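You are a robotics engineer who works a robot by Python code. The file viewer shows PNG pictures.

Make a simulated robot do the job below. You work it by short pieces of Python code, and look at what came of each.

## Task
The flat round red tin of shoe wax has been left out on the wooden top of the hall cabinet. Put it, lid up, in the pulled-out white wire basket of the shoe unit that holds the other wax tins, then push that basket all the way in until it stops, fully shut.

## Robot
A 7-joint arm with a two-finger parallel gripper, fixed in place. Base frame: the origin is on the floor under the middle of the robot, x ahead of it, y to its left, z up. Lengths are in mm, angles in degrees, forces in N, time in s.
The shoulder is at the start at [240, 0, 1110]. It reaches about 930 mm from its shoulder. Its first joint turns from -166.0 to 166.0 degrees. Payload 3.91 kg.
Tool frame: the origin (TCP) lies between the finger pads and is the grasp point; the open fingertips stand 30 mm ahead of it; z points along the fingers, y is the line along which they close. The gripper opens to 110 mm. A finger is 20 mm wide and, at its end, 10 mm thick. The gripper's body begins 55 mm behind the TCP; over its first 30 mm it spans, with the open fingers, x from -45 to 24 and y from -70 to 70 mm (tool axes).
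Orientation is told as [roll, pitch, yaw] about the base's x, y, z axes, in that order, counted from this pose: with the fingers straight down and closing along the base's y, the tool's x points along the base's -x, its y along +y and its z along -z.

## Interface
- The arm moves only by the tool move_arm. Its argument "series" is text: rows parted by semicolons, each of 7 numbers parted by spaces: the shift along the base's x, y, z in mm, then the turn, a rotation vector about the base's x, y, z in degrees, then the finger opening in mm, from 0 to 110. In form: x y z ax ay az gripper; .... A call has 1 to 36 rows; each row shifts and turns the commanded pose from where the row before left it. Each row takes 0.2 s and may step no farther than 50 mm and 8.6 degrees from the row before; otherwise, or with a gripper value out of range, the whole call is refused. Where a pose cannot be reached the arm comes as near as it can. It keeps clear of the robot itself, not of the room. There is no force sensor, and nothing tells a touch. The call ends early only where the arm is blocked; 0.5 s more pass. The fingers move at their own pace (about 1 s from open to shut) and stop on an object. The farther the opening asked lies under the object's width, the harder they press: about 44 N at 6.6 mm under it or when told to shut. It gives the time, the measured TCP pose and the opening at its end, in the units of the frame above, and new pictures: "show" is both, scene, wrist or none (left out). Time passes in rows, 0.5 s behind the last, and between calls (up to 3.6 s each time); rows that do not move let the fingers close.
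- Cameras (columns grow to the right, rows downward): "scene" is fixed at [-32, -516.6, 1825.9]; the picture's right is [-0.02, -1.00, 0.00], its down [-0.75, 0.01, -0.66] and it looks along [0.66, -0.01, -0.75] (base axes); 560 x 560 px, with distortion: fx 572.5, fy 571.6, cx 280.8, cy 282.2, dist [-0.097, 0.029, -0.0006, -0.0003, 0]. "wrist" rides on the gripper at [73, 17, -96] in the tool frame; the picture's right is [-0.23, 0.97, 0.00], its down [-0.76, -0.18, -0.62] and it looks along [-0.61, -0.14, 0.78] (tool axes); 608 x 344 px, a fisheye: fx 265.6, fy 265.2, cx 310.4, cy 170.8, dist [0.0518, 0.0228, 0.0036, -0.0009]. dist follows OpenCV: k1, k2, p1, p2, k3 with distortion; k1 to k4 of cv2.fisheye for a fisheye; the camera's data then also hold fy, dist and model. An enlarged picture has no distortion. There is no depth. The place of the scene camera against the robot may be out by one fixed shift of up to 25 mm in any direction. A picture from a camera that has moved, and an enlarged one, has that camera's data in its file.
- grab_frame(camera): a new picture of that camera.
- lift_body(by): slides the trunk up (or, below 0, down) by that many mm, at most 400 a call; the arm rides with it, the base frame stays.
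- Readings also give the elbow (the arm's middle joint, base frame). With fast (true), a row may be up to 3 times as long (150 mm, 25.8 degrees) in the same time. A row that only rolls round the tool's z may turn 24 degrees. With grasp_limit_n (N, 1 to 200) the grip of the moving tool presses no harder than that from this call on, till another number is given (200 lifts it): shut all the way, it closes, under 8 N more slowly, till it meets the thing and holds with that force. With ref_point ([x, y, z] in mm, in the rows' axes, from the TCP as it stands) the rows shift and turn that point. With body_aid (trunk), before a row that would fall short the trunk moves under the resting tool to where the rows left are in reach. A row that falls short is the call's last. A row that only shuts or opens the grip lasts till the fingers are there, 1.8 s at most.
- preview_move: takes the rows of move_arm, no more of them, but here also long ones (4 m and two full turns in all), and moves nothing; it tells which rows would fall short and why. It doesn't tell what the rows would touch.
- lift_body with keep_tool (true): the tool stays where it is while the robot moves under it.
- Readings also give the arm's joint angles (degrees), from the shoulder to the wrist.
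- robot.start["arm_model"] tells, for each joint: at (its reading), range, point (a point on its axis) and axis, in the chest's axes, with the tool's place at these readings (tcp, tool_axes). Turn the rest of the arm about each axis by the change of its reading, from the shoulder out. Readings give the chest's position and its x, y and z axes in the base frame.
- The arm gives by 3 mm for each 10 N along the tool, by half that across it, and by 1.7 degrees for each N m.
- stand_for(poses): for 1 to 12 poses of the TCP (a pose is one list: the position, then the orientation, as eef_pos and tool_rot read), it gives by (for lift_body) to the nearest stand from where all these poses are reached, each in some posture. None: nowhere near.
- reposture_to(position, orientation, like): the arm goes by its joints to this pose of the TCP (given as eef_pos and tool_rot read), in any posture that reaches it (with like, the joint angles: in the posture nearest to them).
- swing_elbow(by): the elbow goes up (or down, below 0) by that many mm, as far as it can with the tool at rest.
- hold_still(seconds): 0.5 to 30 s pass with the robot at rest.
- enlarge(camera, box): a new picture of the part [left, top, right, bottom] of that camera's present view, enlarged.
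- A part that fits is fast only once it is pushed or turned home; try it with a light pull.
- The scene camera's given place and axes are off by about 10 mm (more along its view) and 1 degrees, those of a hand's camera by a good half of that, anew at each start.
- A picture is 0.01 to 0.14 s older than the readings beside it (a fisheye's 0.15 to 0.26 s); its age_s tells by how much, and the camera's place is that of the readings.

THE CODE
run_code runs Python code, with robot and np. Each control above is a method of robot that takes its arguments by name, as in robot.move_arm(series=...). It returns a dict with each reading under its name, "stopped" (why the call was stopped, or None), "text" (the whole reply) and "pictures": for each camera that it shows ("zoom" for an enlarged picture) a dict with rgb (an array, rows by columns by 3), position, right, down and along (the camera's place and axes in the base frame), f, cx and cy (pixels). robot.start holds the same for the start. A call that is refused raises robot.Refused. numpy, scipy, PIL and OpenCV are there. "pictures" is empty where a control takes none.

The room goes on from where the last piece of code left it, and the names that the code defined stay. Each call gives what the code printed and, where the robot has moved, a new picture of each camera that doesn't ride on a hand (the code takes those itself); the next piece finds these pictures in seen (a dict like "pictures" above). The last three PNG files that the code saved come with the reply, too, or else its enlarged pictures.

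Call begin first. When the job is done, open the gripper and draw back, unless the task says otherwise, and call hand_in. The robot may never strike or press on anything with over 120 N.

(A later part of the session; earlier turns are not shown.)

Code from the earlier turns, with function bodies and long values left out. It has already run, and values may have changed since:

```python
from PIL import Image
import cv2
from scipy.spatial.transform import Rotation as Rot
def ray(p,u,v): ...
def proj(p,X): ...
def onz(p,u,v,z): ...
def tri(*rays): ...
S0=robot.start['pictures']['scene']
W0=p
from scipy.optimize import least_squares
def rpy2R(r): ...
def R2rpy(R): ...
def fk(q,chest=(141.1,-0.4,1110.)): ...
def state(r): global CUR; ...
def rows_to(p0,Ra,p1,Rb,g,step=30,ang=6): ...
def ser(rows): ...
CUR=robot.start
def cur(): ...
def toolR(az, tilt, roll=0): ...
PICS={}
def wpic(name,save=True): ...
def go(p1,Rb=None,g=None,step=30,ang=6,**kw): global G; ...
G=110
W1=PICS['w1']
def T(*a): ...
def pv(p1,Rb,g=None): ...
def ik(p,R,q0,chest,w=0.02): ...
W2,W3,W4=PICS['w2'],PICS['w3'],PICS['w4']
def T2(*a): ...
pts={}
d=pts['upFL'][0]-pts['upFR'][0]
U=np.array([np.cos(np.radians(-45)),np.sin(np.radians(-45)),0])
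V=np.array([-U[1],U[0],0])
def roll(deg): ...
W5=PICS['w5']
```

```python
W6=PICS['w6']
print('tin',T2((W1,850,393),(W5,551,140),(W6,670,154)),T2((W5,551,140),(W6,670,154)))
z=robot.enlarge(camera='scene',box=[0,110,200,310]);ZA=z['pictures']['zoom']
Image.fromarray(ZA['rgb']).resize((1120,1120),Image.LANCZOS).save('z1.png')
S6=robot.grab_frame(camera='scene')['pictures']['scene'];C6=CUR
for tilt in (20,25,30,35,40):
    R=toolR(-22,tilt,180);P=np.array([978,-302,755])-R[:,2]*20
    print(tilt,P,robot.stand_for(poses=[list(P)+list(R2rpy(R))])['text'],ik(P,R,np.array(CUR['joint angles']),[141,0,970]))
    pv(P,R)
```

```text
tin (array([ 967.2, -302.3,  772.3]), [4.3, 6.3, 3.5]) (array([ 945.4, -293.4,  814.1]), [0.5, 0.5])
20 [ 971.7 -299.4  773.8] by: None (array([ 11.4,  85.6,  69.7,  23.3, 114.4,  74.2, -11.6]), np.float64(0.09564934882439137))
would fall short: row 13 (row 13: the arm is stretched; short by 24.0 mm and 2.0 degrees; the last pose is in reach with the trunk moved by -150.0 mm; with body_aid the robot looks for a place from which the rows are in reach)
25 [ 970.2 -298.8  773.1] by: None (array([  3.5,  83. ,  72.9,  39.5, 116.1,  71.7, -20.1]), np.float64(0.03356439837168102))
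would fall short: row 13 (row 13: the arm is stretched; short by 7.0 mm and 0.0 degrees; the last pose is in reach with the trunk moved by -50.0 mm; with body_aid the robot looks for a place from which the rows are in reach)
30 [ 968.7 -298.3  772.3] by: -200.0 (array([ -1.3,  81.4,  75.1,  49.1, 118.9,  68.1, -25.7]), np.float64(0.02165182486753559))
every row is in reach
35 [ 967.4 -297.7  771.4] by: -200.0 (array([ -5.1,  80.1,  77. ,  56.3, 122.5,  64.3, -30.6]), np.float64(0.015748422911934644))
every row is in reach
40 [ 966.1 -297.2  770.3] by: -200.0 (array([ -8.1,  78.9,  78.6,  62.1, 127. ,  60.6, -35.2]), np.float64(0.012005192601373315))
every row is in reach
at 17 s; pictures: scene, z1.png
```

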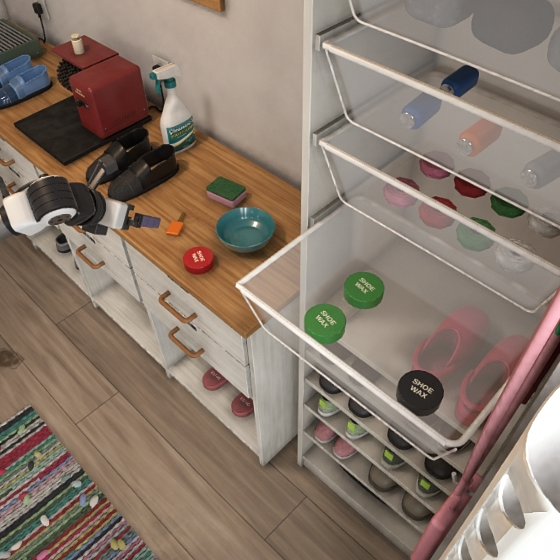

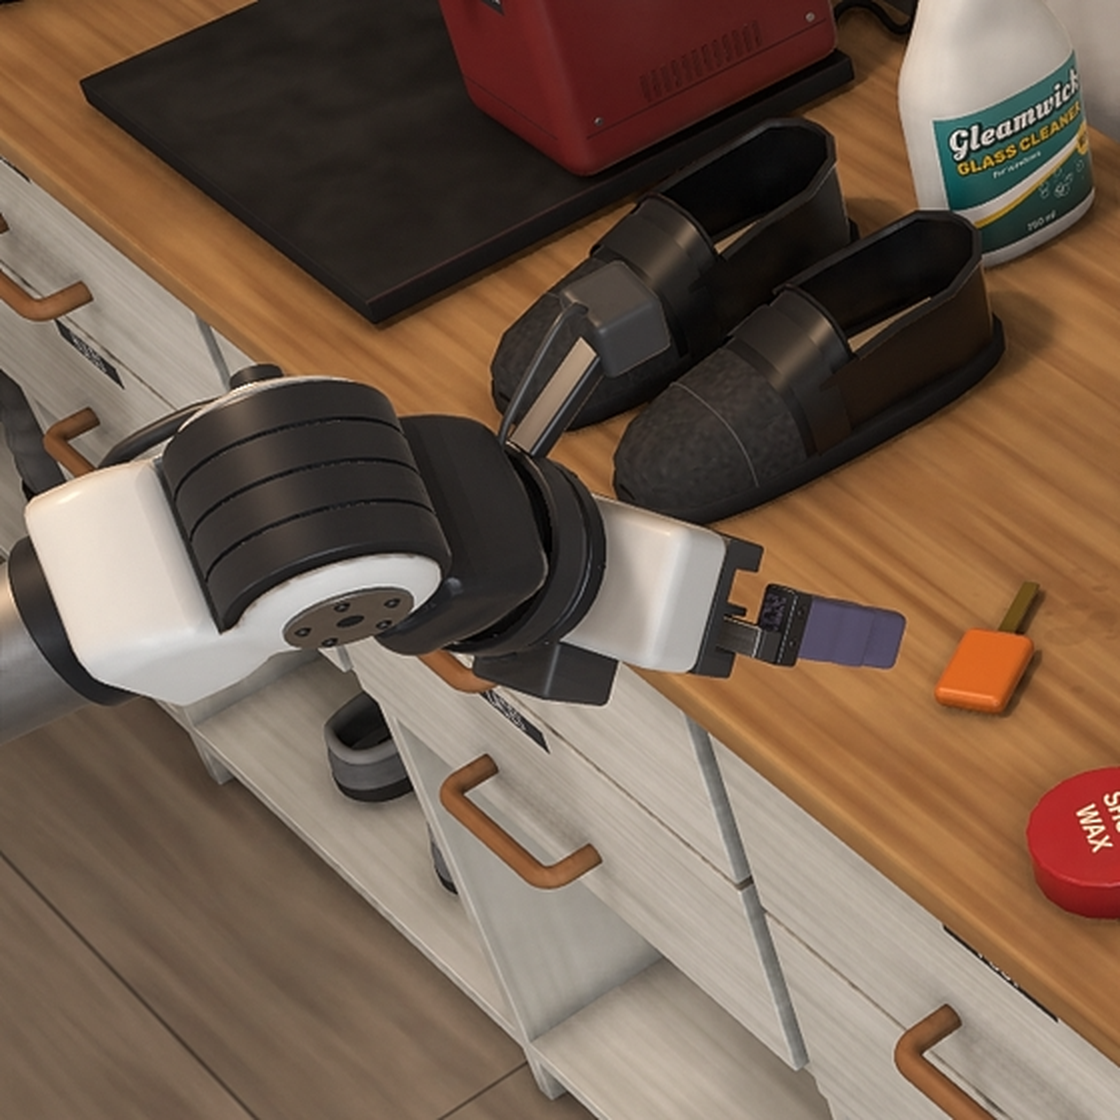

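```python
state(robot.lift_body(by=-150,keep_tool=True))
def zoom(cam,box,name,size=None):
    p=robot.enlarge(camera=cam,box=[int(round(b)) for b in box])['pictures']['zoom'];PICS[name]=p
    im=Image.fromarray(p['rgb'])
    if size: im=im.resize((im.width*size,im.height*size),Image.LANCZOS)
    im.save(name+'.png');return p
def look(name,X,h=60):
    robot.hold_still(seconds=0.5)
    p=wpic(name,False);u,v=proj(p,X)
    w=h*608/344
    l=np.clip(u-w,0,608-2*w);t=np.clip(v-h,0,344-2*h)
    return zoom('wrist',[l,t,l+2*w,t+2*h],name+'z')
TIN=np.array([970,-302,772.])
go((850,-330,960),toolR(-15,45,180));look('w7',TIN)
go((940,-170,960),toolR(-35,45,180));look('w8',TIN)
go((945,-290,900),toolR(-24,35,180));look('w9',TIN);
```

```text
t 20.6 pos [802.1, -200.6, 1080.4] rot [-0.1, 44.6, 154.7] grip 109.9 q [-31.7, 94.8, 60.9, 103.3, 110.5, 85.8, -43.7] elbow [561.3, 158.8, 1056.7] chest 1010.8 stopped None
t 22.4 pos [848.1, -328.7, 959.6] rot [-0.1, 45.0, 165.0] grip 109.9 q [-12.3, 90.9, 77.1, 89.7, 128.6, 81.0, -61.2] elbow [596.9, 41.4, 1025.6] chest 1010.8 stopped None
t 24.7 pos [941.1, -169.7, 961.3] rot [-0.2, 45.3, 144.7] grip 109.9 q [-29.6, 86.0, 70.7, 80.3, 108.5, 64.3, -14.4] elbow [571.0, 150.1, 996.7] chest 1010.8 stopped None
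t 26.5 pos [946.1, -290.1, 898.4] rot [0.3, 34.8, 156.3] grip 109.9 q [-9.2, 88.4, 77.8, 63.9, 114.4, 70.1, -31.7] elbow [601.7, 26.1, 1009.9] chest 1010.8 stopped None
at 27 s; pictures: scene, w7z.png, w8z.png, w9z.png
```

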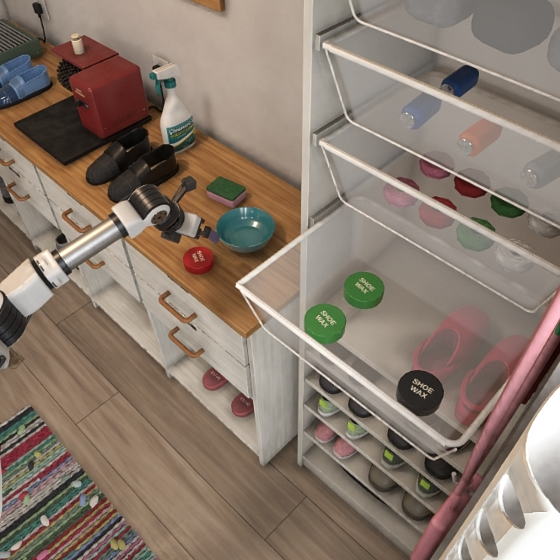

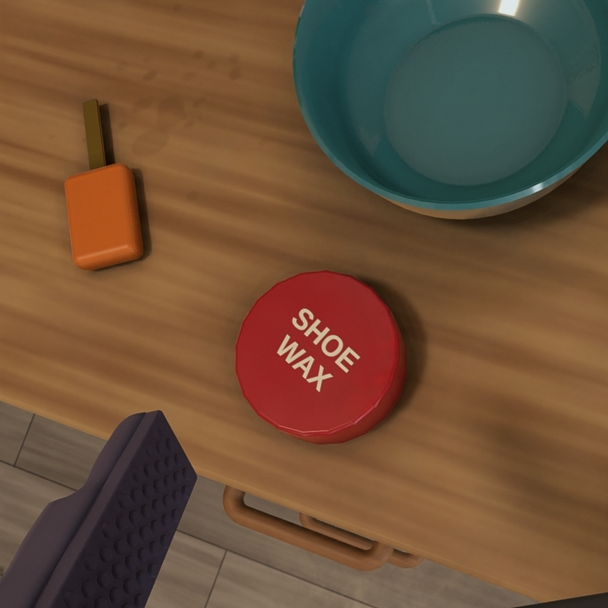

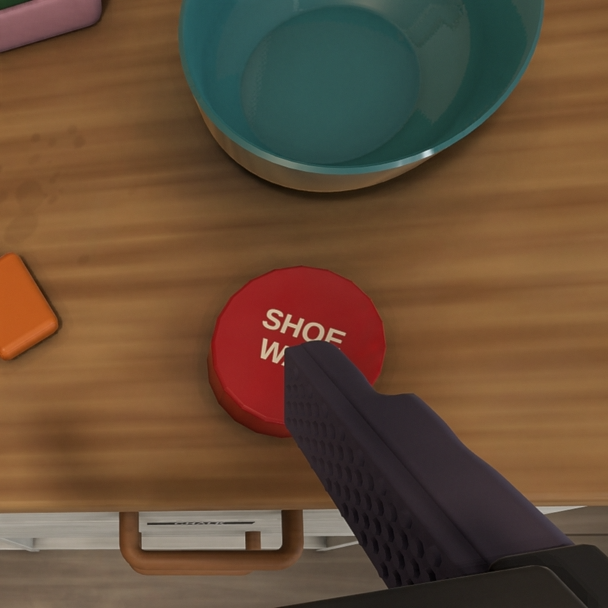

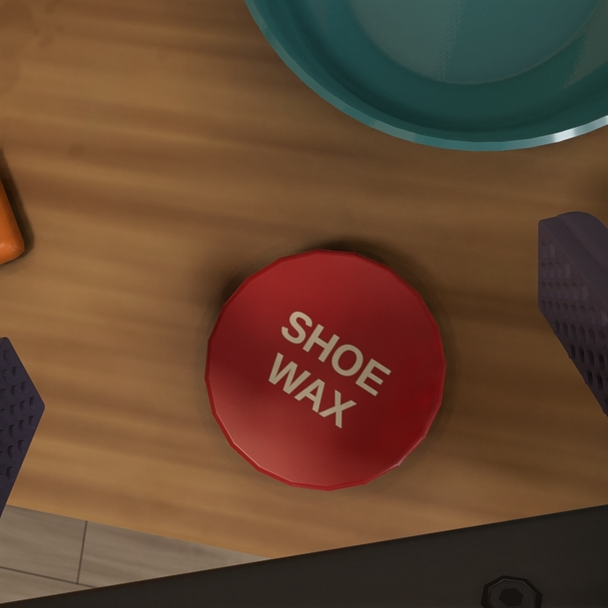

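```python
Z7,Z8,Z9=PICS['w7z'],PICS['w8z'],PICS['w9z']
print({k:v for k,v in Z9.items() if k!='rgb'})
print('S',T((Z7,303,319),(Z8,272,319),(Z9,296,327)))
print('O',T((Z7,332,344),(Z8,314,331),(Z9,347,361)))
print('centre',T((Z7,317,352),(Z8,300,345),(Z9,326,370)))
print('key bl',T((Z7,80,265),(Z8,5,356)), 'key br',T((Z7,143,256),(Z8,59,325),(Z9,24,252)))
c,_=T((Z7,317,352),(Z8,300,345),(Z9,326,370))
for P,pp in ((Z9,[(206,372),(446,370),(326,250),(326,490)]),(Z7,[(236,355),(398,352),(320,271),(318,433)])):
    q=np.array([onz(P,u,v,c[2]) for u,v in pp]);print(q,np.linalg.norm(q[0]-q[1]),np.linalg.norm(q[2]-q[3]),q.mean(0))
# ortho views of the table plane: find height by matching
def ortho(p,z,x0,y0,n=300,s=1.0):
    xs,ys=np.meshgrid(x0+(np.arange(n)-n/2)*s,y0-(np.arange(n)-n/2)*s)
    X=np.stack([xs,ys,np.full_like(xs,z)],-1).reshape(-1,3)
    uv=projv(p,X).reshape(n,n,2).astype(np.float32)
    return cv2.remap(p['rgb'],uv[...,0],uv[...,1],cv2.INTER_CUBIC)
def projv(p,X):
    d=X-p['position']; x,y,z=d@p['right'],d@p['down'],d@p['along'];m=p.get('model')
    if m=='fisheye':
        r=np.hypot(x,y); th=np.arctan2(r,z); k=p['dist']
        td=th*(1+k[0]*th**2+k[1]*th**4+k[2]*th**6+k[3]*th**8)
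        return np.stack([p['cx']+p['f']*td*x/r,p['cy']+p['fy']*td*y/r],-1)
    x=x/z;y=y/z
    if m=='radial':
        k1,k2,p1,p2,k3=p['dist']; r2=x*x+y*y; f=1+k1*r2+k2*r2*r2+k3*r2**3
        x,y=x*f+2*p1*x*y+p2*(r2+2*x*x),y*f+p1*(r2+2*y*y)+2*p2*x*y
    return np.stack([p['cx']+p['f']*x,p['cy']+p.get('fy',p['f'])*y],-1)
ims=[ortho(P,c[2]-25,c[0],c[1],400,0.7) for P in (Z7,Z8,Z9)]
Image.fromarray(np.hstack(ims)).save('o.png')
wpic('w9');
```

```text
{'position': array([ 941.8, -309.7, 1019.7]), 'right': array([-0.6, -0.8, -0.1]), 'down': array([-0.8,  0.6,  0.1]), 'along': array([ 0. ,  0.1, -1. ]), 'f': 696.3, 'cx': 273.7, 'cy': 423.1, 'age_s': 0.215}
S (array([ 965. , -299.4,  801.6]), [1.1, 1.5, 0.7])
O (array([ 947.3, -306.7,  803.4]), [0.7, 1.5, 0.8])
centre (array([ 948.2, -299.2,  800.8]), [1.0, 0.8, 0.7])
key bl (array([1052.3, -204.4,  787.1]), [1.0, 1.0]) key br (array([1043.9, -235.1,  783. ]), [1.7, 2.0, 0.3])
[[ 969.4 -268.   800.8]
 [ 927.1 -330.   800.8]
 [ 978.5 -320.8  800.8]
 [ 916.7 -278.4  800.8]] 75.07498421131221 74.92955815916386 [ 947.9 -299.3  800.8]
[[ 963.7 -264.1  800.8]
 [ 930.9 -330.9  800.8]
 [ 981.1 -314.5  800.8]
 [ 914.1 -284.4  800.8]] 74.4751189595973 73.49204101517796 [ 947.4 -298.5  800.8]
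at 27 s; pictures: o.png, w9.png
```

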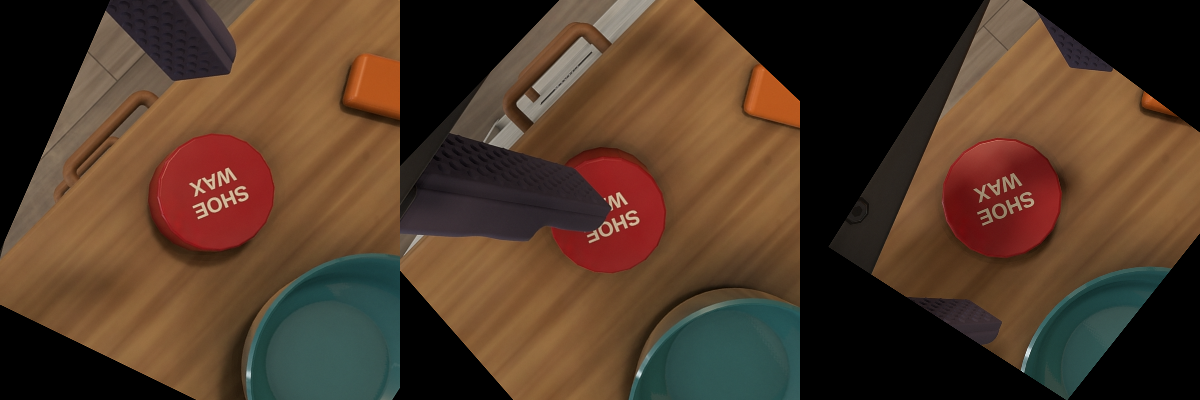

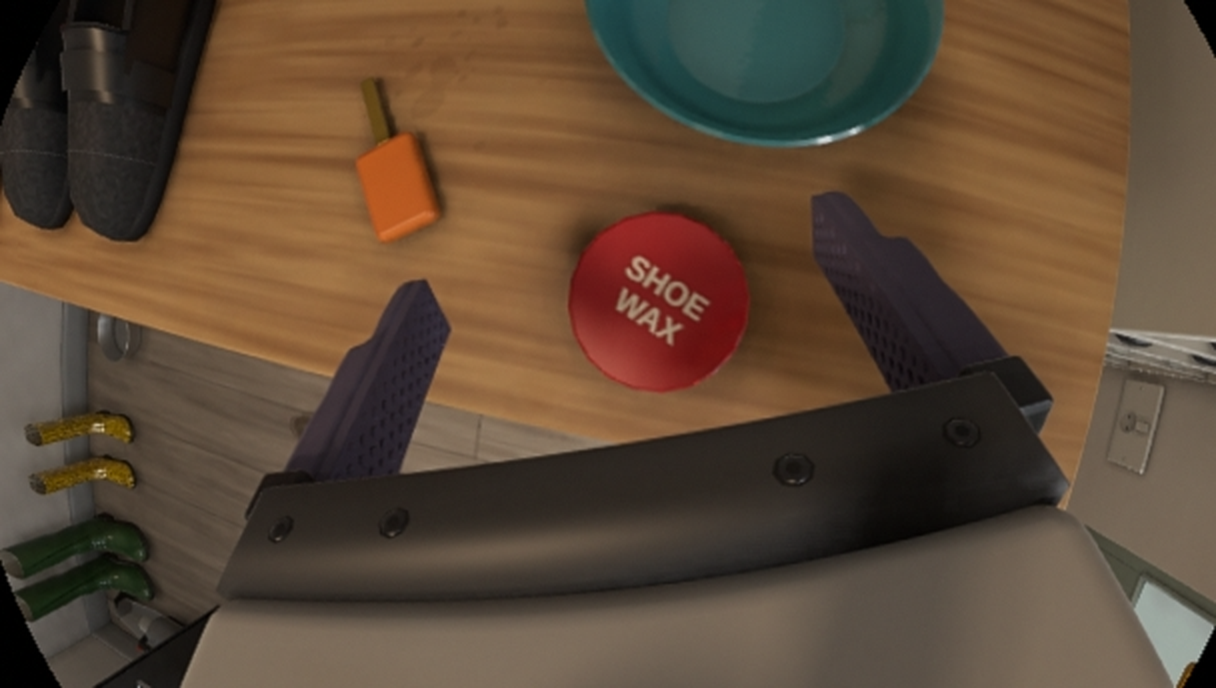

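```python
PICS['w0']=W0
CAMT=np.array([73,17,-96.])
def camR(p): 
    M=np.array([p['right'],p['down'],p['along']]).T
    u,_,vt=np.linalg.svd(M);return u@vt
mask=np.full((688,1216),255,np.uint8)
cv2.fillPoly(mask,[np.array([(170,688),(205,590),(245,470),(345,335),(415,268),(462,325),(415,455),(880,378),(803,260),(805,185),(850,185),(925,235),(1060,390),(1080,500),(1190,688)])],0)
sift=cv2.SIFT_create(4000,contrastThreshold=0.015)
def feats(p):
    g=cv2.cvtColor(cv2.resize(p['rgb'],None,fx=2,fy=2,interpolation=cv2.INTER_CUBIC),cv2.COLOR_RGB2GRAY)
    k,d=sift.detectAndCompute(g,mask)
    uv=(np.array([x.pt for x in k])+.5)/2-.5
    R=camR(p);dirs=np.array([R.T@ray(p,*x)[1] for x in uv])
    return uv,d,dirs
names=['w%d'%i for i in range(10)]
F={n:feats(PICS[n]) for n in names}
bf=cv2.BFMatcher()
M=[]
for i,a in enumerate(names):
    for b in names[i+1:]:
        ms=bf.knnMatch(F[a][1],F[b][1],k=2);n=0
        pa,pb=PICS[a],PICS[b];Ra_,Rb_=camR(pa),camR(pb)
        for m,m2 in ms:
            if m.distance>0.72*m2.distance: continue
            da,db=Ra_@F[a][2][m.queryIdx],Rb_@F[b][2][m.trainIdx]
            X,e=tri((pa['position'],da),(pb['position'],db))
            la,lb=(X-pa['position'])@da,(X-pb['position'])@db
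            if min(la,lb)<150 or max(la,lb)>4000 or e[0]/la>0.02: continue
            M.append((a,b,F[a][2][m.queryIdx],F[b][2][m.trainIdx]));n+=1
        if n>4: print(a,b,n,end=' | ')
idx={n:i for i,n in enumerate(names)}
IA=np.array([idx[m[0]] for m in M]);IB=np.array([idx[m[1]] for m in M]);DA=np.array([m[2] for m in M]);DB=np.array([m[3] for m in M])
RS=np.array([camR(PICS[n]) for n in names]);PS=np.array([PICS[n]['position'] for n in names])
def poses(x):
    dR=Rot.from_rotvec(np.radians(x[:3])).as_matrix();e=x[6:].reshape(-1,6)
    Rs=Rot.from_rotvec(np.radians(e[:,:3])).as_matrix()@RS@dR;Ps=PS+RS@x[3:6]+e[:,3:]
    return Rs,Ps
def epi(x):
    Rs,Ps=poses(x)
    da=np.einsum('nij,nj->ni',Rs[IA],DA);db=np.einsum('nij,nj->ni',Rs[IB],DB);t=Ps[IB]-Ps[IA];t/=np.linalg.norm(t,axis=1)[:,None]
    na=np.cross(t,da);nb=np.cross(t,db)
    return np.einsum('ni,ni->n',na,db)/np.sqrt((na**2).sum(1)+(nb**2).sum(1))*265
def res(x):
    r=epi(x)/0.3;r=np.sign(r)*np.sqrt(2*np.log1p(r*r/2))
    return np.r_[r,x[:3]/0.6,x[3:6]/5,(x[6:].reshape(-1,6)/[.15,.15,.15,.8,.8,.8]).ravel()]
sol=least_squares(res,np.zeros(6+6*len(names)))
np.set_printoptions(precision=2)
print();print(len(M),np.median(abs(epi(0*sol.x))),np.median(abs(epi(sol.x))));print(sol.x.reshape(-1,6))
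print('sd',np.sqrt(np.diag(np.linalg.inv(sol.jac.T@sol.jac)))[:6])
```

```text
w0 w1 81 | w1 w2 5 | w1 w5 24 | w1 w6 11 | w1 w7 7 | w1 w8 7 | w2 w3 44 | w2 w4 21 | w2 w5 5 | w3 w4 125 | w3 w5 5 | w4 w5 10 | w5 w6 134 | w5 w7 54 | w5 w8 52 | w5 w9 25 | w6 w7 125 | w6 w8 87 | w6 w9 60 | w7 w8 81 | w7 w9 149 | w8 w9 52 | 
1182 0.6440926528961447 0.18759389876858562
[[-0.08  0.59  0.3   0.34 -0.35 -3.48]
 [ 0.02  0.12 -0.11 -0.03 -0.26 -0.83]
 [ 0.07 -0.08 -0.06  0.    0.1   0.39]
 [ 0.09 -0.01 -0.05  0.15  0.23  0.25]
 [-0.12  0.07 -0.02 -0.5   0.55 -0.29]
 [-0.06  0.   -0.06  0.55 -0.69  0.05]
 [-0.16 -0.01 -0.   -0.31 -0.72  0.02]
 [ 0.02  0.08  0.03 -0.58 -0.42  0.19]
 [ 0.09 -0.    0.01  0.19 -0.25  0.67]
 [-0.09  0.03  0.    0.17  0.88 -0.46]
 [-0.02  0.1   0.04  0.34  0.6   0.01]]
sd [0.09 0.08 0.12 1.02 1.78 1.52]
at 27 s; pictures: none, as the robot has not moved
```

```python
dR=Rot.from_rotvec(np.radians(sol.x[:3])).as_matrix();dT=sol.x[3:6].copy()
def fix(p,full=None):
    # correct a wrist picture (zoom pictures need the full picture taken at the same pose)
    Rf=camR(full if full is not None else p);C=Rf@dR@Rf.T
    q=dict(p);q['position']=p['position']+Rf@dT
    for k in ('right','down','along'): q[k]=C@p[k]
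    return q
W={n:fix(PICS[n]) for n in names}
Z7,Z8,Z9=[fix(PICS[n+'z'],PICS[n]) for n in ('w7','w8','w9')]
W1,W2,W3,W4,W5,W6=[W['w%d'%i] for i in range(1,7)]
print('centre',T((Z7,317,352),(Z8,300,345),(Z9,326,370)))
print('S',T((Z7,303,319),(Z8,272,319),(Z9,296,327)))
print('tin far',T2((W1,850,393),(W5,551,140),(W6,670,154)))
print('cab corner',T2((W1,764,322),(W5,744,208)))
c,_=T((Z7,317,352),(Z8,300,345),(Z9,326,370))
for P,pp in ((Z9,[(206,372),(446,370),(326,250),(326,490)]),):
    q=np.array([onz(P,u,v,c[2]) for u,v in pp]);print(np.linalg.norm(q[0]-q[1]),np.linalg.norm(q[2]-q[3]),q.mean(0))
pts={}
pts['FL']=T2((W2,989,13),(W3,775,12),(W4,542,60),(W5,941,172))
pts['FR']=T2((W2,417,157),(W3,222,184),(W4,72,229))
pts['g2']=T2((W2,788,92),(W3,627,97),(W4,472,130),(W5,985,16))
pts['g1']=T2((W1,636,415),(W2,796,20),(W3,610,27),(W4,432,67),(W5,1004,118))
pts['blk']=T2((W1,472,376),(W2,574,79),(W3,387,94),(W4,234,136),(W5,1190,161))
pts['upFL']=T2((W3,797,341),(W4,618,381))
pts['upFR']=T2((W2,541,406),(W4,229,444))
pts['upbotFL']=T2((W2,899,216),(W3,738,227),(W4,568,262))
pts['upbotFR']=T2((W2,560,289),(W4,258,330))
pts['botFR']=T2((W2,455,45),(W3,274,65),(W4,126,110))
pts['railL']=T2((W2,930,150),(W3,768,155),(W4,596,185))
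pts['uprailL']=T2((W3,810,335),(W4,629,376))
pts['BR']=T2((W2,556,264),(W3,412,274),(W4,283,301))
for k,(X,e) in pts.items(): print(k,X,e,'uv',round(X@U,1),round(X@V,1))
# table height by matching wood grain
def grain(P,z):
    g=cv2.cvtColor(ortho(P,z,c[0]+45,c[1]+10,300,0.6),cv2.COLOR_RGB2GRAY).astype(np.float32)
    o=ortho(P,z,c[0]+45,c[1]+10,300,0.6).astype(float);r,gg,b=o[...,0],o[...,1],o[...,2]
    m=((r>70)&(gg>0.55*r)&(gg<0.8*r)&(b<0.8*gg)).astype(np.uint8);m=cv2.erode(m,np.ones((21,21)))
    return cv2.GaussianBlur(g,(0,0),1)-cv2.GaussianBlur(g,(0,0),5),m>0
for z in range(766,788,2):
    a,b,d=[grain(P,z) for P in (Z7,Z8,Z9)]
    cc=lambda a,b:round(np.corrcoef(a[0][a[1]&b[1]],b[0][a[1]&b[1]])[0,1],3)
    print(z,cc(a,b),cc(a,d),cc(b,d))
p0,Ra=cur()
for x in (-10,10):
  for y in (-55,55): print(x,y,proj(W['w9'],p0+Ra@[x,y,30])*2+.5,proj(PICS['w9'],p0+Ra@[x,y,30])*2+.5)
```

```text
centre (array([ 945.91, -302.37,  802.98]), [0.3, 0.5, 0.6])
S (array([ 962.72, -302.66,  803.66]), [0.4, 0.3, 0.2])
tin far (array([ 952.06, -300.63,  791.96]), [4.2, 1.7, 3.0])
cab corner (array([ 733.41, -417.71,  762.57]), [4.4, 4.4])
75.39639539938392 75.29505076539364 [ 946.32 -301.97  802.98]
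FL [ 603.21 -429.52 1088.33] [0.3, 0.4, 1.6, 1.4] uv 730.3 122.8
FR [ 307.57 -738.06 1085.24] [1.6, 1.0, 1.8] uv 739.4 -304.4
g2 [ 680.05 -660.55  988.26] [1.2, 2.1, 1.9, 1.1] uv 947.9 13.8
g1 [ 601.2  -579.59  986.04] [2.7, 2.4, 1.8, 2.0, 6.1] uv 834.9 15.3
blk [ 449.85 -726.04  990.09] [0.5, 1.6, 1.1, 2.7, 2.1] uv 831.5 -195.3
upFL [ 748.54 -573.04 1273.53] [0.5, 0.5] uv 934.5 124.1
upFR [ 440.22 -865.67 1274.86] [0.3, 0.3] uv 923.4 -300.8
upbotFL [ 749.65 -616.18 1148.44] [1.9, 3.4, 1.6] uv 965.8 94.4
upbotFR [ 483.42 -873.56 1149.66] [1.1, 1.1] uv 959.5 -275.9
botFR [ 342.43 -738.4   962.25] [1.5, 1.9, 2.1] uv 764.3 -280.0
railL [ 753.4  -561.7  1093.22] [2.5, 2.7, 4.6] uv 929.9 135.6
uprailL [ 749.56 -558.8  1271.22] [0.4, 0.4] uv 925.2 134.9
BR [ 525.32 -955.77 1092.08] [2.6, 3.8, 1.4] uv 1047.3 -304.4
766 0.074 0.525 -0.321
768 0.197 0.634 -0.213
770 0.331 0.74 -0.047
772 0.472 0.831 0.172
774 0.614 0.903 0.43
776 0.746 0.946 0.692
778 0.86 0.951 0.893
780 0.936 0.916 0.966
782 0.965 0.841 0.875
784 0.947 0.732 0.645
786 0.889 0.602 0.352
-10 -55 [444.15 333.12] [447.25 331.65]
-10 55 [796.81 262.74] [807.83 261.36]
10 -55 [417.24 281.64] [419.96 278.91]
10 55 [793.25 200.58] [804.74 197.48]
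at 27 s; pictures: none, as the robot has not moved
```

```python
p0,Ra=cur()
zl=zoom('wrist',[185,125,245,185],'zl');zr=zoom('wrist',[385,85,445,145],'zr')
Image.fromarray(np.hstack([zl['rgb'],zr['rgb']])).save('o.png')
for P in (zl,zr):
  for x in (-10,10):
    for y in (-55,55): print(x,y,proj(P,p0+Ra@[x,y,30]))
```

```text
-10 -55 [397.93 403.32]
-10 55 [1994.63   89.37]
10 -55 [264.83 166.7 ]
10 55 [1992.19 -204.34]
-10 -55 [-1382.21   765.93]
-10 55 [172.68 460.2 ]
10 -55 [-1511.81   535.51]
10 55 [170.3  174.18]
at 27 s; pictures: zl.png, zr.png, o.png
```

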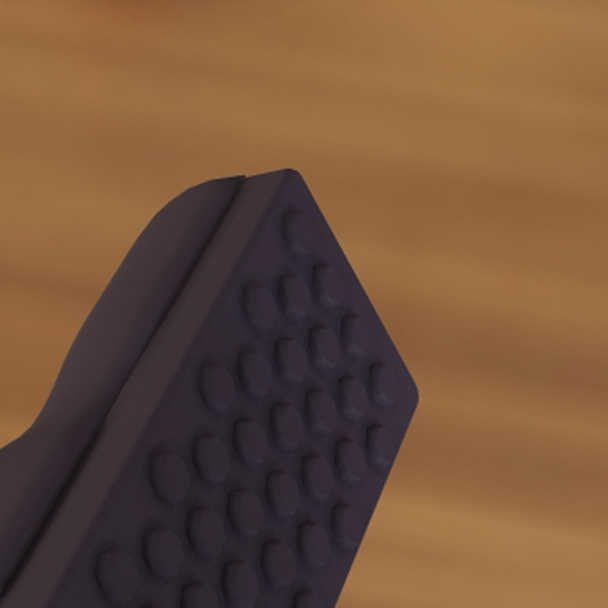

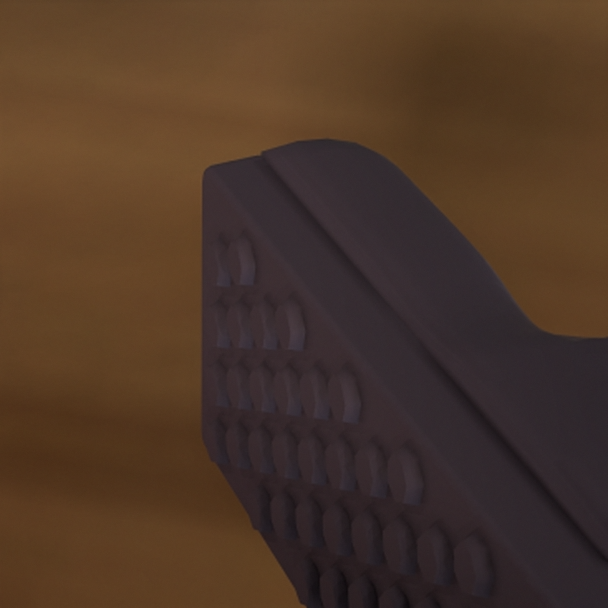

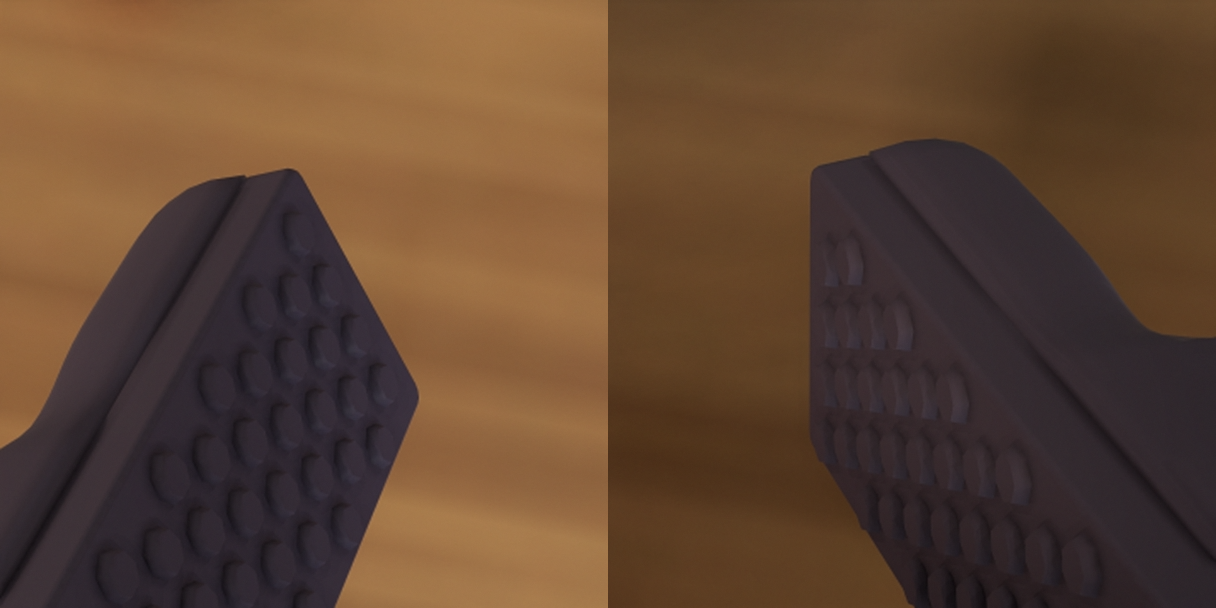

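```python
R9=camR(PICS['w9']);P9=PICS['w9']['position']
FO=[(zl,421,398,(-10,-55,30)),(zl,294,167,(10,-55,30)),(zr,203,446,(-10,55,30)),(zr,203,167,(10,55,30))]
FD=np.array([R9.T@ray(P,u,v)[1] for P,u,v,_ in FO]);FX=np.array([R9.T@(p0+Ra@np.array(x)-P9) for *_,x in FO])
def fres(x):
    dR=Rot.from_rotvec(np.radians(x[:3])).as_matrix()
    return np.cross(FX-x[3:6],FD@dR.T).ravel()
sol=least_squares(lambda x:np.r_[res(x),fres(x)/0.5],sol.x)
print(sol.x[:6],fres(sol.x),np.median(abs(epi(sol.x))))
dR=Rot.from_rotvec(np.radians(sol.x[:3])).as_matrix();dT=sol.x[3:6].copy()
W={n:fix(PICS[n]) for n in names}
Z7,Z8,Z9=[fix(PICS[n+'z'],PICS[n]) for n in ('w7','w8','w9')]
W1,W2,W3,W4,W5,W6=[W['w%d'%i] for i in range(1,7)]
c,e=T((Z7,317,352),(Z8,300,345),(Z9,326,370));print('centre',c,e)
q=np.array([onz(Z9,u,v,c[2]) for u,v in [(206,372),(446,370),(326,250),(326,490)]]);print(np.linalg.norm(q[0]-q[1]),np.linalg.norm(q[2]-q[3]),q.mean(0))
for z in range(770,788,2):
    a,b,d=[grain(P,z) for P in (Z7,Z8,Z9)]
    print(z,cc(a,b),cc(a,d),cc(b,d))
pts['FL']=T2((W2,989,13),(W3,775,12),(W4,542,60),(W5,941,172))
pts['FR']=T2((W2,417,157),(W3,222,184),(W4,72,229))
pts['g2']=T2((W2,788,92),(W3,627,97),(W4,472,130),(W5,985,16))
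pts['g1']=T2((W1,636,415),(W2,796,20),(W3,610,27),(W4,432,67),(W5,1004,118))
pts['blk']=T2((W1,472,376),(W2,574,79),(W3,387,94),(W4,234,136),(W5,1190,161))
pts['upFL']=T2((W3,797,341),(W4,618,381))
pts['upFR']=T2((W2,541,406),(W4,229,444))
pts['upbotFL']=T2((W2,899,216),(W3,738,227),(W4,568,262))
pts['upbotFR']=T2((W2,560,289),(W4,258,330))
pts['botFR']=T2((W2,455,45),(W3,274,65),(W4,126,110))
pts['railL']=T2((W2,930,150),(W3,768,155),(W4,596,185))
pts['uprailL']=T2((W3,810,335),(W4,629,376))
pts['BR']=T2((W2,556,264),(W3,412,274),(W4,283,301))
for k,(X,e) in pts.items(): print(k,X,e,'uv',round(X@U,1),round(X@V,1))
# bowl rim
for z in (825,835,845): print(z,[onz(Z9,u,v,z)[:2] for u,v in [(330,100),(400,138),(480,151),(560,143)]])
```

```text
[ 0.16  0.67  0.4  -3.82  0.88 -0.57] [ 0.27 -0.28  0.08 -0.11 -0.05 -0.05  0.24  0.48 -0.02 -0.07  0.4   0.15] 0.19038621395168565
centre [ 947.98 -298.92  801.75] [0.6, 0.4, 0.4]
75.03555848393917 74.93878680673588 [ 948.21 -298.28  801.75]
770 0.068 0.778 -0.23
772 0.195 0.869 -0.053
774 0.338 0.935 0.181
776 0.483 0.966 0.453
778 0.625 0.956 0.721
780 0.747 0.904 0.915
782 0.843 0.816 0.962
784 0.908 0.699 0.847
786 0.937 0.566 0.61
FL [ 604.68 -433.03 1084.73] [1.0, 1.4, 1.2, 3.3] uv 733.8 121.4
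FR [ 306.49 -743.95 1082.55] [1.3, 0.9, 1.5] uv 742.8 -309.3
g2 [ 682.27 -666.11  983.23] [0.8, 2.4, 1.0, 2.0] uv 953.4 11.4
g1 [ 602.41 -584.06  981.58] [2.4, 2.2, 1.7, 1.5, 3.0] uv 839.0 13.0
blk [ 449.41 -730.07  986.69] [0.8, 1.7, 1.8, 2.5, 2.5] uv 834.0 -198.5
upFL [ 748.11 -577.65 1272.01] [0.7, 0.7] uv 937.4 120.5
upFR [ 440.17 -872.86 1272.32] [0.5, 0.5] uv 928.5 -306.0
upbotFL [ 748.71 -619.79 1146.86] [1.7, 3.3, 1.6] uv 967.7 91.2
upbotFR [ 483.34 -879.63 1146.61] [1.1, 1.1] uv 963.8 -280.2
botFR [ 341.38 -743.11  959.46] [1.2, 1.8, 1.8] uv 766.9 -284.1
railL [ 752.04 -564.85 1092.01] [2.5, 2.7, 4.7] uv 931.2 132.4
uprailL [ 749.05 -563.33 1269.75] [0.6, 0.6] uv 928.0 131.3
BR [ 525.37 -961.61 1088.53] [2.6, 3.8, 1.4] uv 1051.5 -308.5
825 [array([1007.21, -342.26]), array([ 987.54, -351.53]), array([ 972.  , -366.39]), array([ 961.3 , -383.89])]
835 [array([1003.95, -340.42]), array([ 985.28, -349.21]), array([ 970.53, -363.31]), array([ 960.38, -379.92])]
845 [array([1000.68, -338.57]), array([ 983.02, -346.9 ]), array([ 969.06, -360.24]), array([ 959.45, -375.95])]
at 27 s; pictures: none, as the robot has not moved
```

```python
go((880,-270,930),toolR(-30,25,180))
robot.hold_still(seconds=0.5)
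S=robot.grab_frame(camera='scene')['pictures']['scene']
p0,Ra=cur();u,v=proj(S,p0-Ra[:,2]*110)
ZB=zoom('scene',[u-50,v-60,u+70,v+60],'zb',2);CB=CUR
# scene calibration from points measured by the wrist camera
obs=[(c,(198.7,257.0)),(pts['FL'][0],(238.5,285.5)),(pts['FR'][0],(452,444)),(pts['g1'][0],(325,319.5)),(pts['g2'][0],(363.7,287.5)),(pts['blk'][0],(421,389.5)),(pts['upFL'][0],(321,143)),(pts['upbotFL'][0],(343,200.5))]
def sfix(p,x):
    C=Rot.from_rotvec(np.radians(x[:3])).as_matrix();q=dict(p);q['position']=p['position']+x[3:6]
    for k in ('right','down','along'): q[k]=C@p[k]
    return q
f=lambda x:np.r_[np.concatenate([proj(sfix(S0,x),X)-uv for X,uv in obs])/1.5,x[:3]/1,x[3:]/18]
ss=least_squares(f,np.zeros(6));print(ss.x,ss.fun[:-6].reshape(-1,2)*1.5)
SX=ss.x
```

```text
t 28.1 pos [878.0, -270.3, 929.2] rot [0.2, 25.1, 150.4] grip 109.9 q [-14.1, 88.9, 73.7, 74.8, 107.8, 83.6, -29.1] elbow [598.4, 53.8, 1023.1] chest 1019.5 stopped None
[ 1.3   0.47  0.57 -5.34  0.72 -0.64] [[ 0.34 -0.3 ]
 [ 0.09  0.05]
 [ 2.33 -0.56]
 [-0.32  1.62]
 [ 0.87 -0.69]
 [-3.8   0.35]
 [ 0.41 -0.09]
 [-0.22 -0.27]]
at 29 s; pictures: scene, zb.png
```

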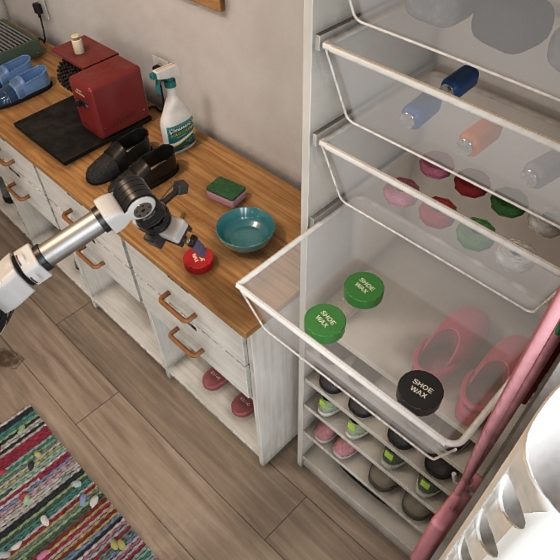

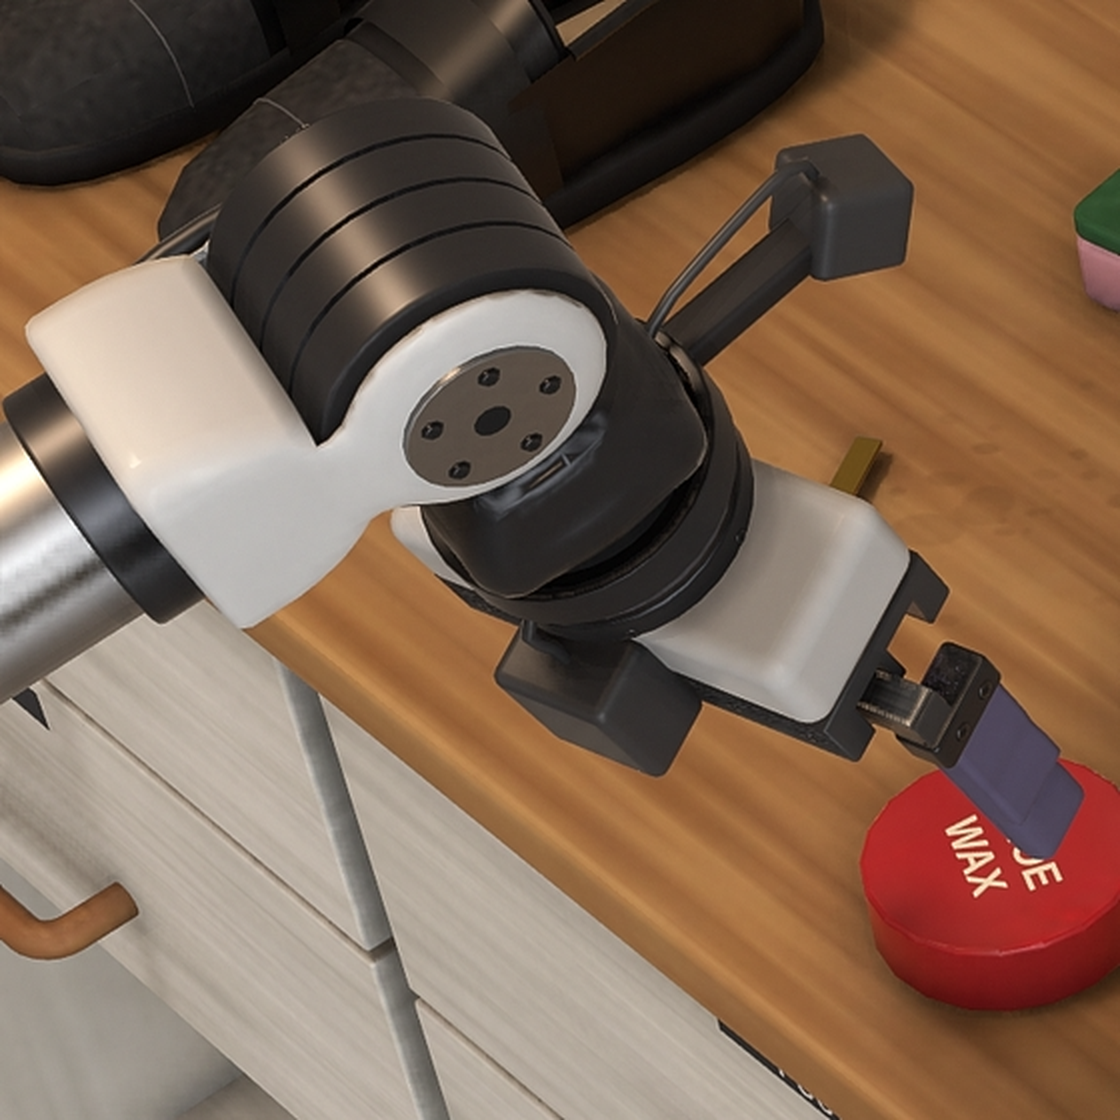

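```python
def tray(P,C,u,v):
    o,d=ray(sfix(P,SX),(u+.5)/2-.5,(v+.5)/2-.5);R=rpy2R(C['tool_rot'])
    return R.T@(o-np.array(C['eef_pos'])),R.T@d
def ony(r,y): return r[0]+r[1]*(y-r[0][1])/r[1][1]
print('tip',ony(tray(ZB,CB,1066,822),63),ony(tray(ZA,C6,898,640),63))
for nm,(u,v) in dict(b1=(660,775),b2=(700,700),b3=(497,680),b4=(600,712),b5=(635,645)).items():
    print(nm,[ony(tray(ZB,CB,u,v),y) for y in (-20,0,20)])
print('blk',tri(tray(ZB,CB,660,775),tray(ZA,C6,607,705)),tri(tray(ZB,CB,600,712),tray(ZA,C6,545,695)))
for nm,(u,v) in dict(c1=(912,185),c2=(905,262),c3=(862,135),c4=(780,155)).items():
    print(nm,[ony(tray(ZB,CB,u,v),y) for y in (5,17,30)])
for nm,(u,v) in dict(j6=(492,420),j6top=(560,295),body=(855,760),body2=(948,590)).items():
    print(nm,[ony(tray(ZB,CB,u,v),y) for y in (30,45,60)])
```

```text
tip [ 2.43 63.   32.2 ] [ 2.38 63.   31.54]
b1 [array([-32.74, -20.  ,  -7.57]), array([-38.48,   0.  , -39.12]), array([-44.22,  20.  , -70.67])]
b2 [array([-11.8 , -20.  ,  -7.78]), array([-18.15,   0.  , -39.33]), array([-24.51,  20.  , -70.87])]
b3 [array([-41.16, -20.  , -86.48]), array([ -46.66,    0.  , -115.74]), array([ -52.16,   20.  , -145.  ])]
b4 [array([-30.76, -20.  , -43.4 ]), array([-36.56,   0.  , -73.91]), array([ -42.36,   20.  , -104.42])]
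b5 [array([-12.66, -20.  , -43.96]), array([-18.99,   0.  , -74.45]), array([ -25.31,   20.  , -104.95])]
blk (array([-42.5 ,  14.06, -60.86]), [0.2, 0.2]) (array([-41.07,  15.56, -97.49]), [0.1, 0.1])
c1 [array([108.97,   5.  , -72.38]), array([102.84,  17.  , -90.85]), array([  96.19,   30.  , -110.87])]
c2 [array([ 94.69,   5.  , -59.36]), array([ 88.81,  17.  , -78.07]), array([ 82.45,  30.  , -98.34])]
c3 [array([ 106.96,    5.  , -100.38]), array([ 100.87,   17.  , -118.35]), array([  94.26,   30.  , -137.81])]
c4 [array([  87.64,    5.  , -125.  ]), array([  81.89,   17.  , -142.52]), array([  75.66,   30.  , -161.51])]
j6 [array([ -13.57,   30.  , -205.56]), array([ -18.66,   45.  , -226.43]), array([ -23.76,   60.  , -247.3 ])]
j6top [array([  16.37,   30.  , -206.02]), array([  10.58,   45.  , -226.88]), array([   4.78,   60.  , -247.74])]
body [array([-12.49,  30.  , -14.49]), array([-17.61,  45.  , -39.84]), array([-22.73,  60.  , -65.19])]
body2 [array([ 35.14,  30.  , -13.49]), array([ 28.9 ,  45.  , -38.87]), array([ 22.66,  60.  , -64.24])]
at 29 s; pictures: none, as the robot has not moved
```

```python
state(robot.lift_body(by=-25,keep_tool=True))
TIN=np.array([948.1,-298.6,801.7]);AZ=-30;RG=toolR(AZ,25,180)
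D=np.array([np.cos(np.radians(AZ)),np.sin(np.radians(AZ)),0])
PG=TIN-7*D;PG[2]=814.5
pv(PG,RG)
go(PG+[0,0,45]-D*10,RG,g=104,step=20)
robot.hold_still(seconds=0.5)
p=fix(wpic('w10'))
def overlay(p,curves,name,scale=2):
    im=cv2.resize(p['rgb'],None,fx=scale,fy=scale,interpolation=cv2.INTER_CUBIC).copy()
    for X,col in curves:
        uv=(projv(p,np.array(X,float))+.5)*scale-.5
        cv2.polylines(im,[np.round(uv*16).astype(np.int32)],False,col,1,cv2.LINE_AA,4)
    Image.fromarray(im).save(name+'.png')
def circ(c,r): 
    a=np.linspace(0,2*np.pi,60);return c+np.stack([r*np.cos(a),r*np.sin(a),0*a],-1)
overlay(p,[(circ(TIN,37.5),(0,255,0))],'w10')
```

```text
t 29.7 pos [877.8, -270.4, 929.8] rot [0.2, 25.1, 150.4] grip 109.9 q [-13.6, 90.8, 72.4, 73.6, 106.4, 85.1, -28.6] elbow [597.4, 49.5, 1008.7] chest 998.4 stopped None
every row is in reach
t 31.1 pos [934.8, -290.7, 860.0] rot [-0.4, 24.7, 149.6] grip 103.9 q [-5.1, 87.4, 75.8, 55.6, 108.7, 76.9, -19.2] elbow [601.6, -3.4, 987.7] chest 998.5 stopped None
at 32 s; pictures: scene, w10.png
```

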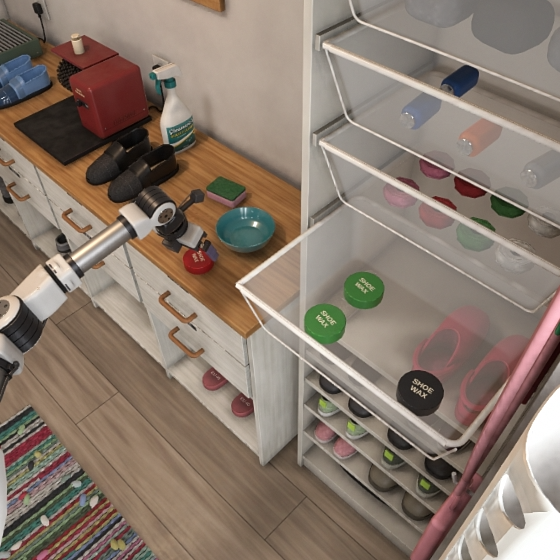

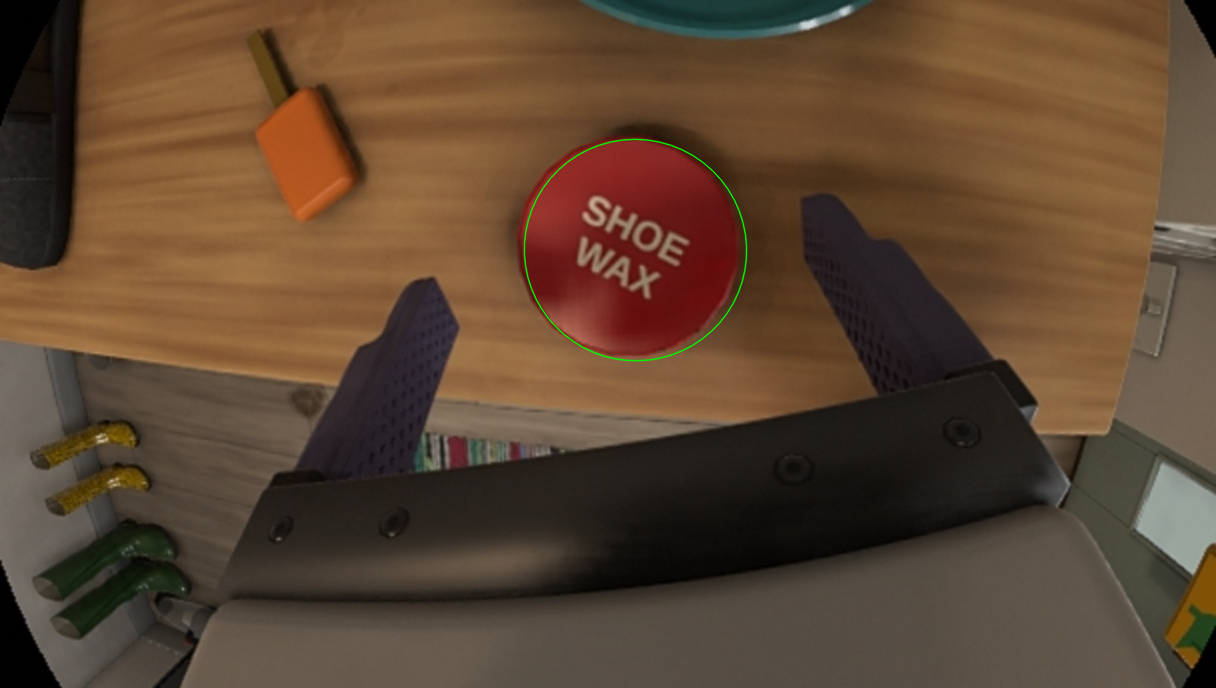

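```python
PG=PG+np.array([0.7,0.9,0])
go(PG+[0,0,12],RG,step=12)
go(PG+[0,0,0.5],RG,step=5)
robot.hold_still(seconds=0.5)
p=fix(wpic('w11'));overlay(p,[(circ(TIN,37.5),(0,255,0))],'w11')
u,v=proj(sfix(S0,SX),TIN);zoom('scene',[u-45,v-55,u+45,v+35],'zs',2);
```

```text
t 32.5 pos [942.8, -293.0, 825.7] rot [0.1, 24.9, 149.9] grip 103.9 q [-4.1, 84.9, 77.0, 53.1, 109.5, 73.4, -18.2] elbow [601.4, -8.8, 974.7] chest 998.4 stopped None
t 33.6 pos [941.9, -294.3, 815.4] rot [0.0, 25.2, 150.2] grip 103.9 q [-4.2, 84.1, 77.5, 53.5, 110.3, 72.5, -19.0] elbow [599.1, -7.6, 968.2] chest 998.4 stopped None
at 34 s; pictures: scene, w11.png, zs.png
```

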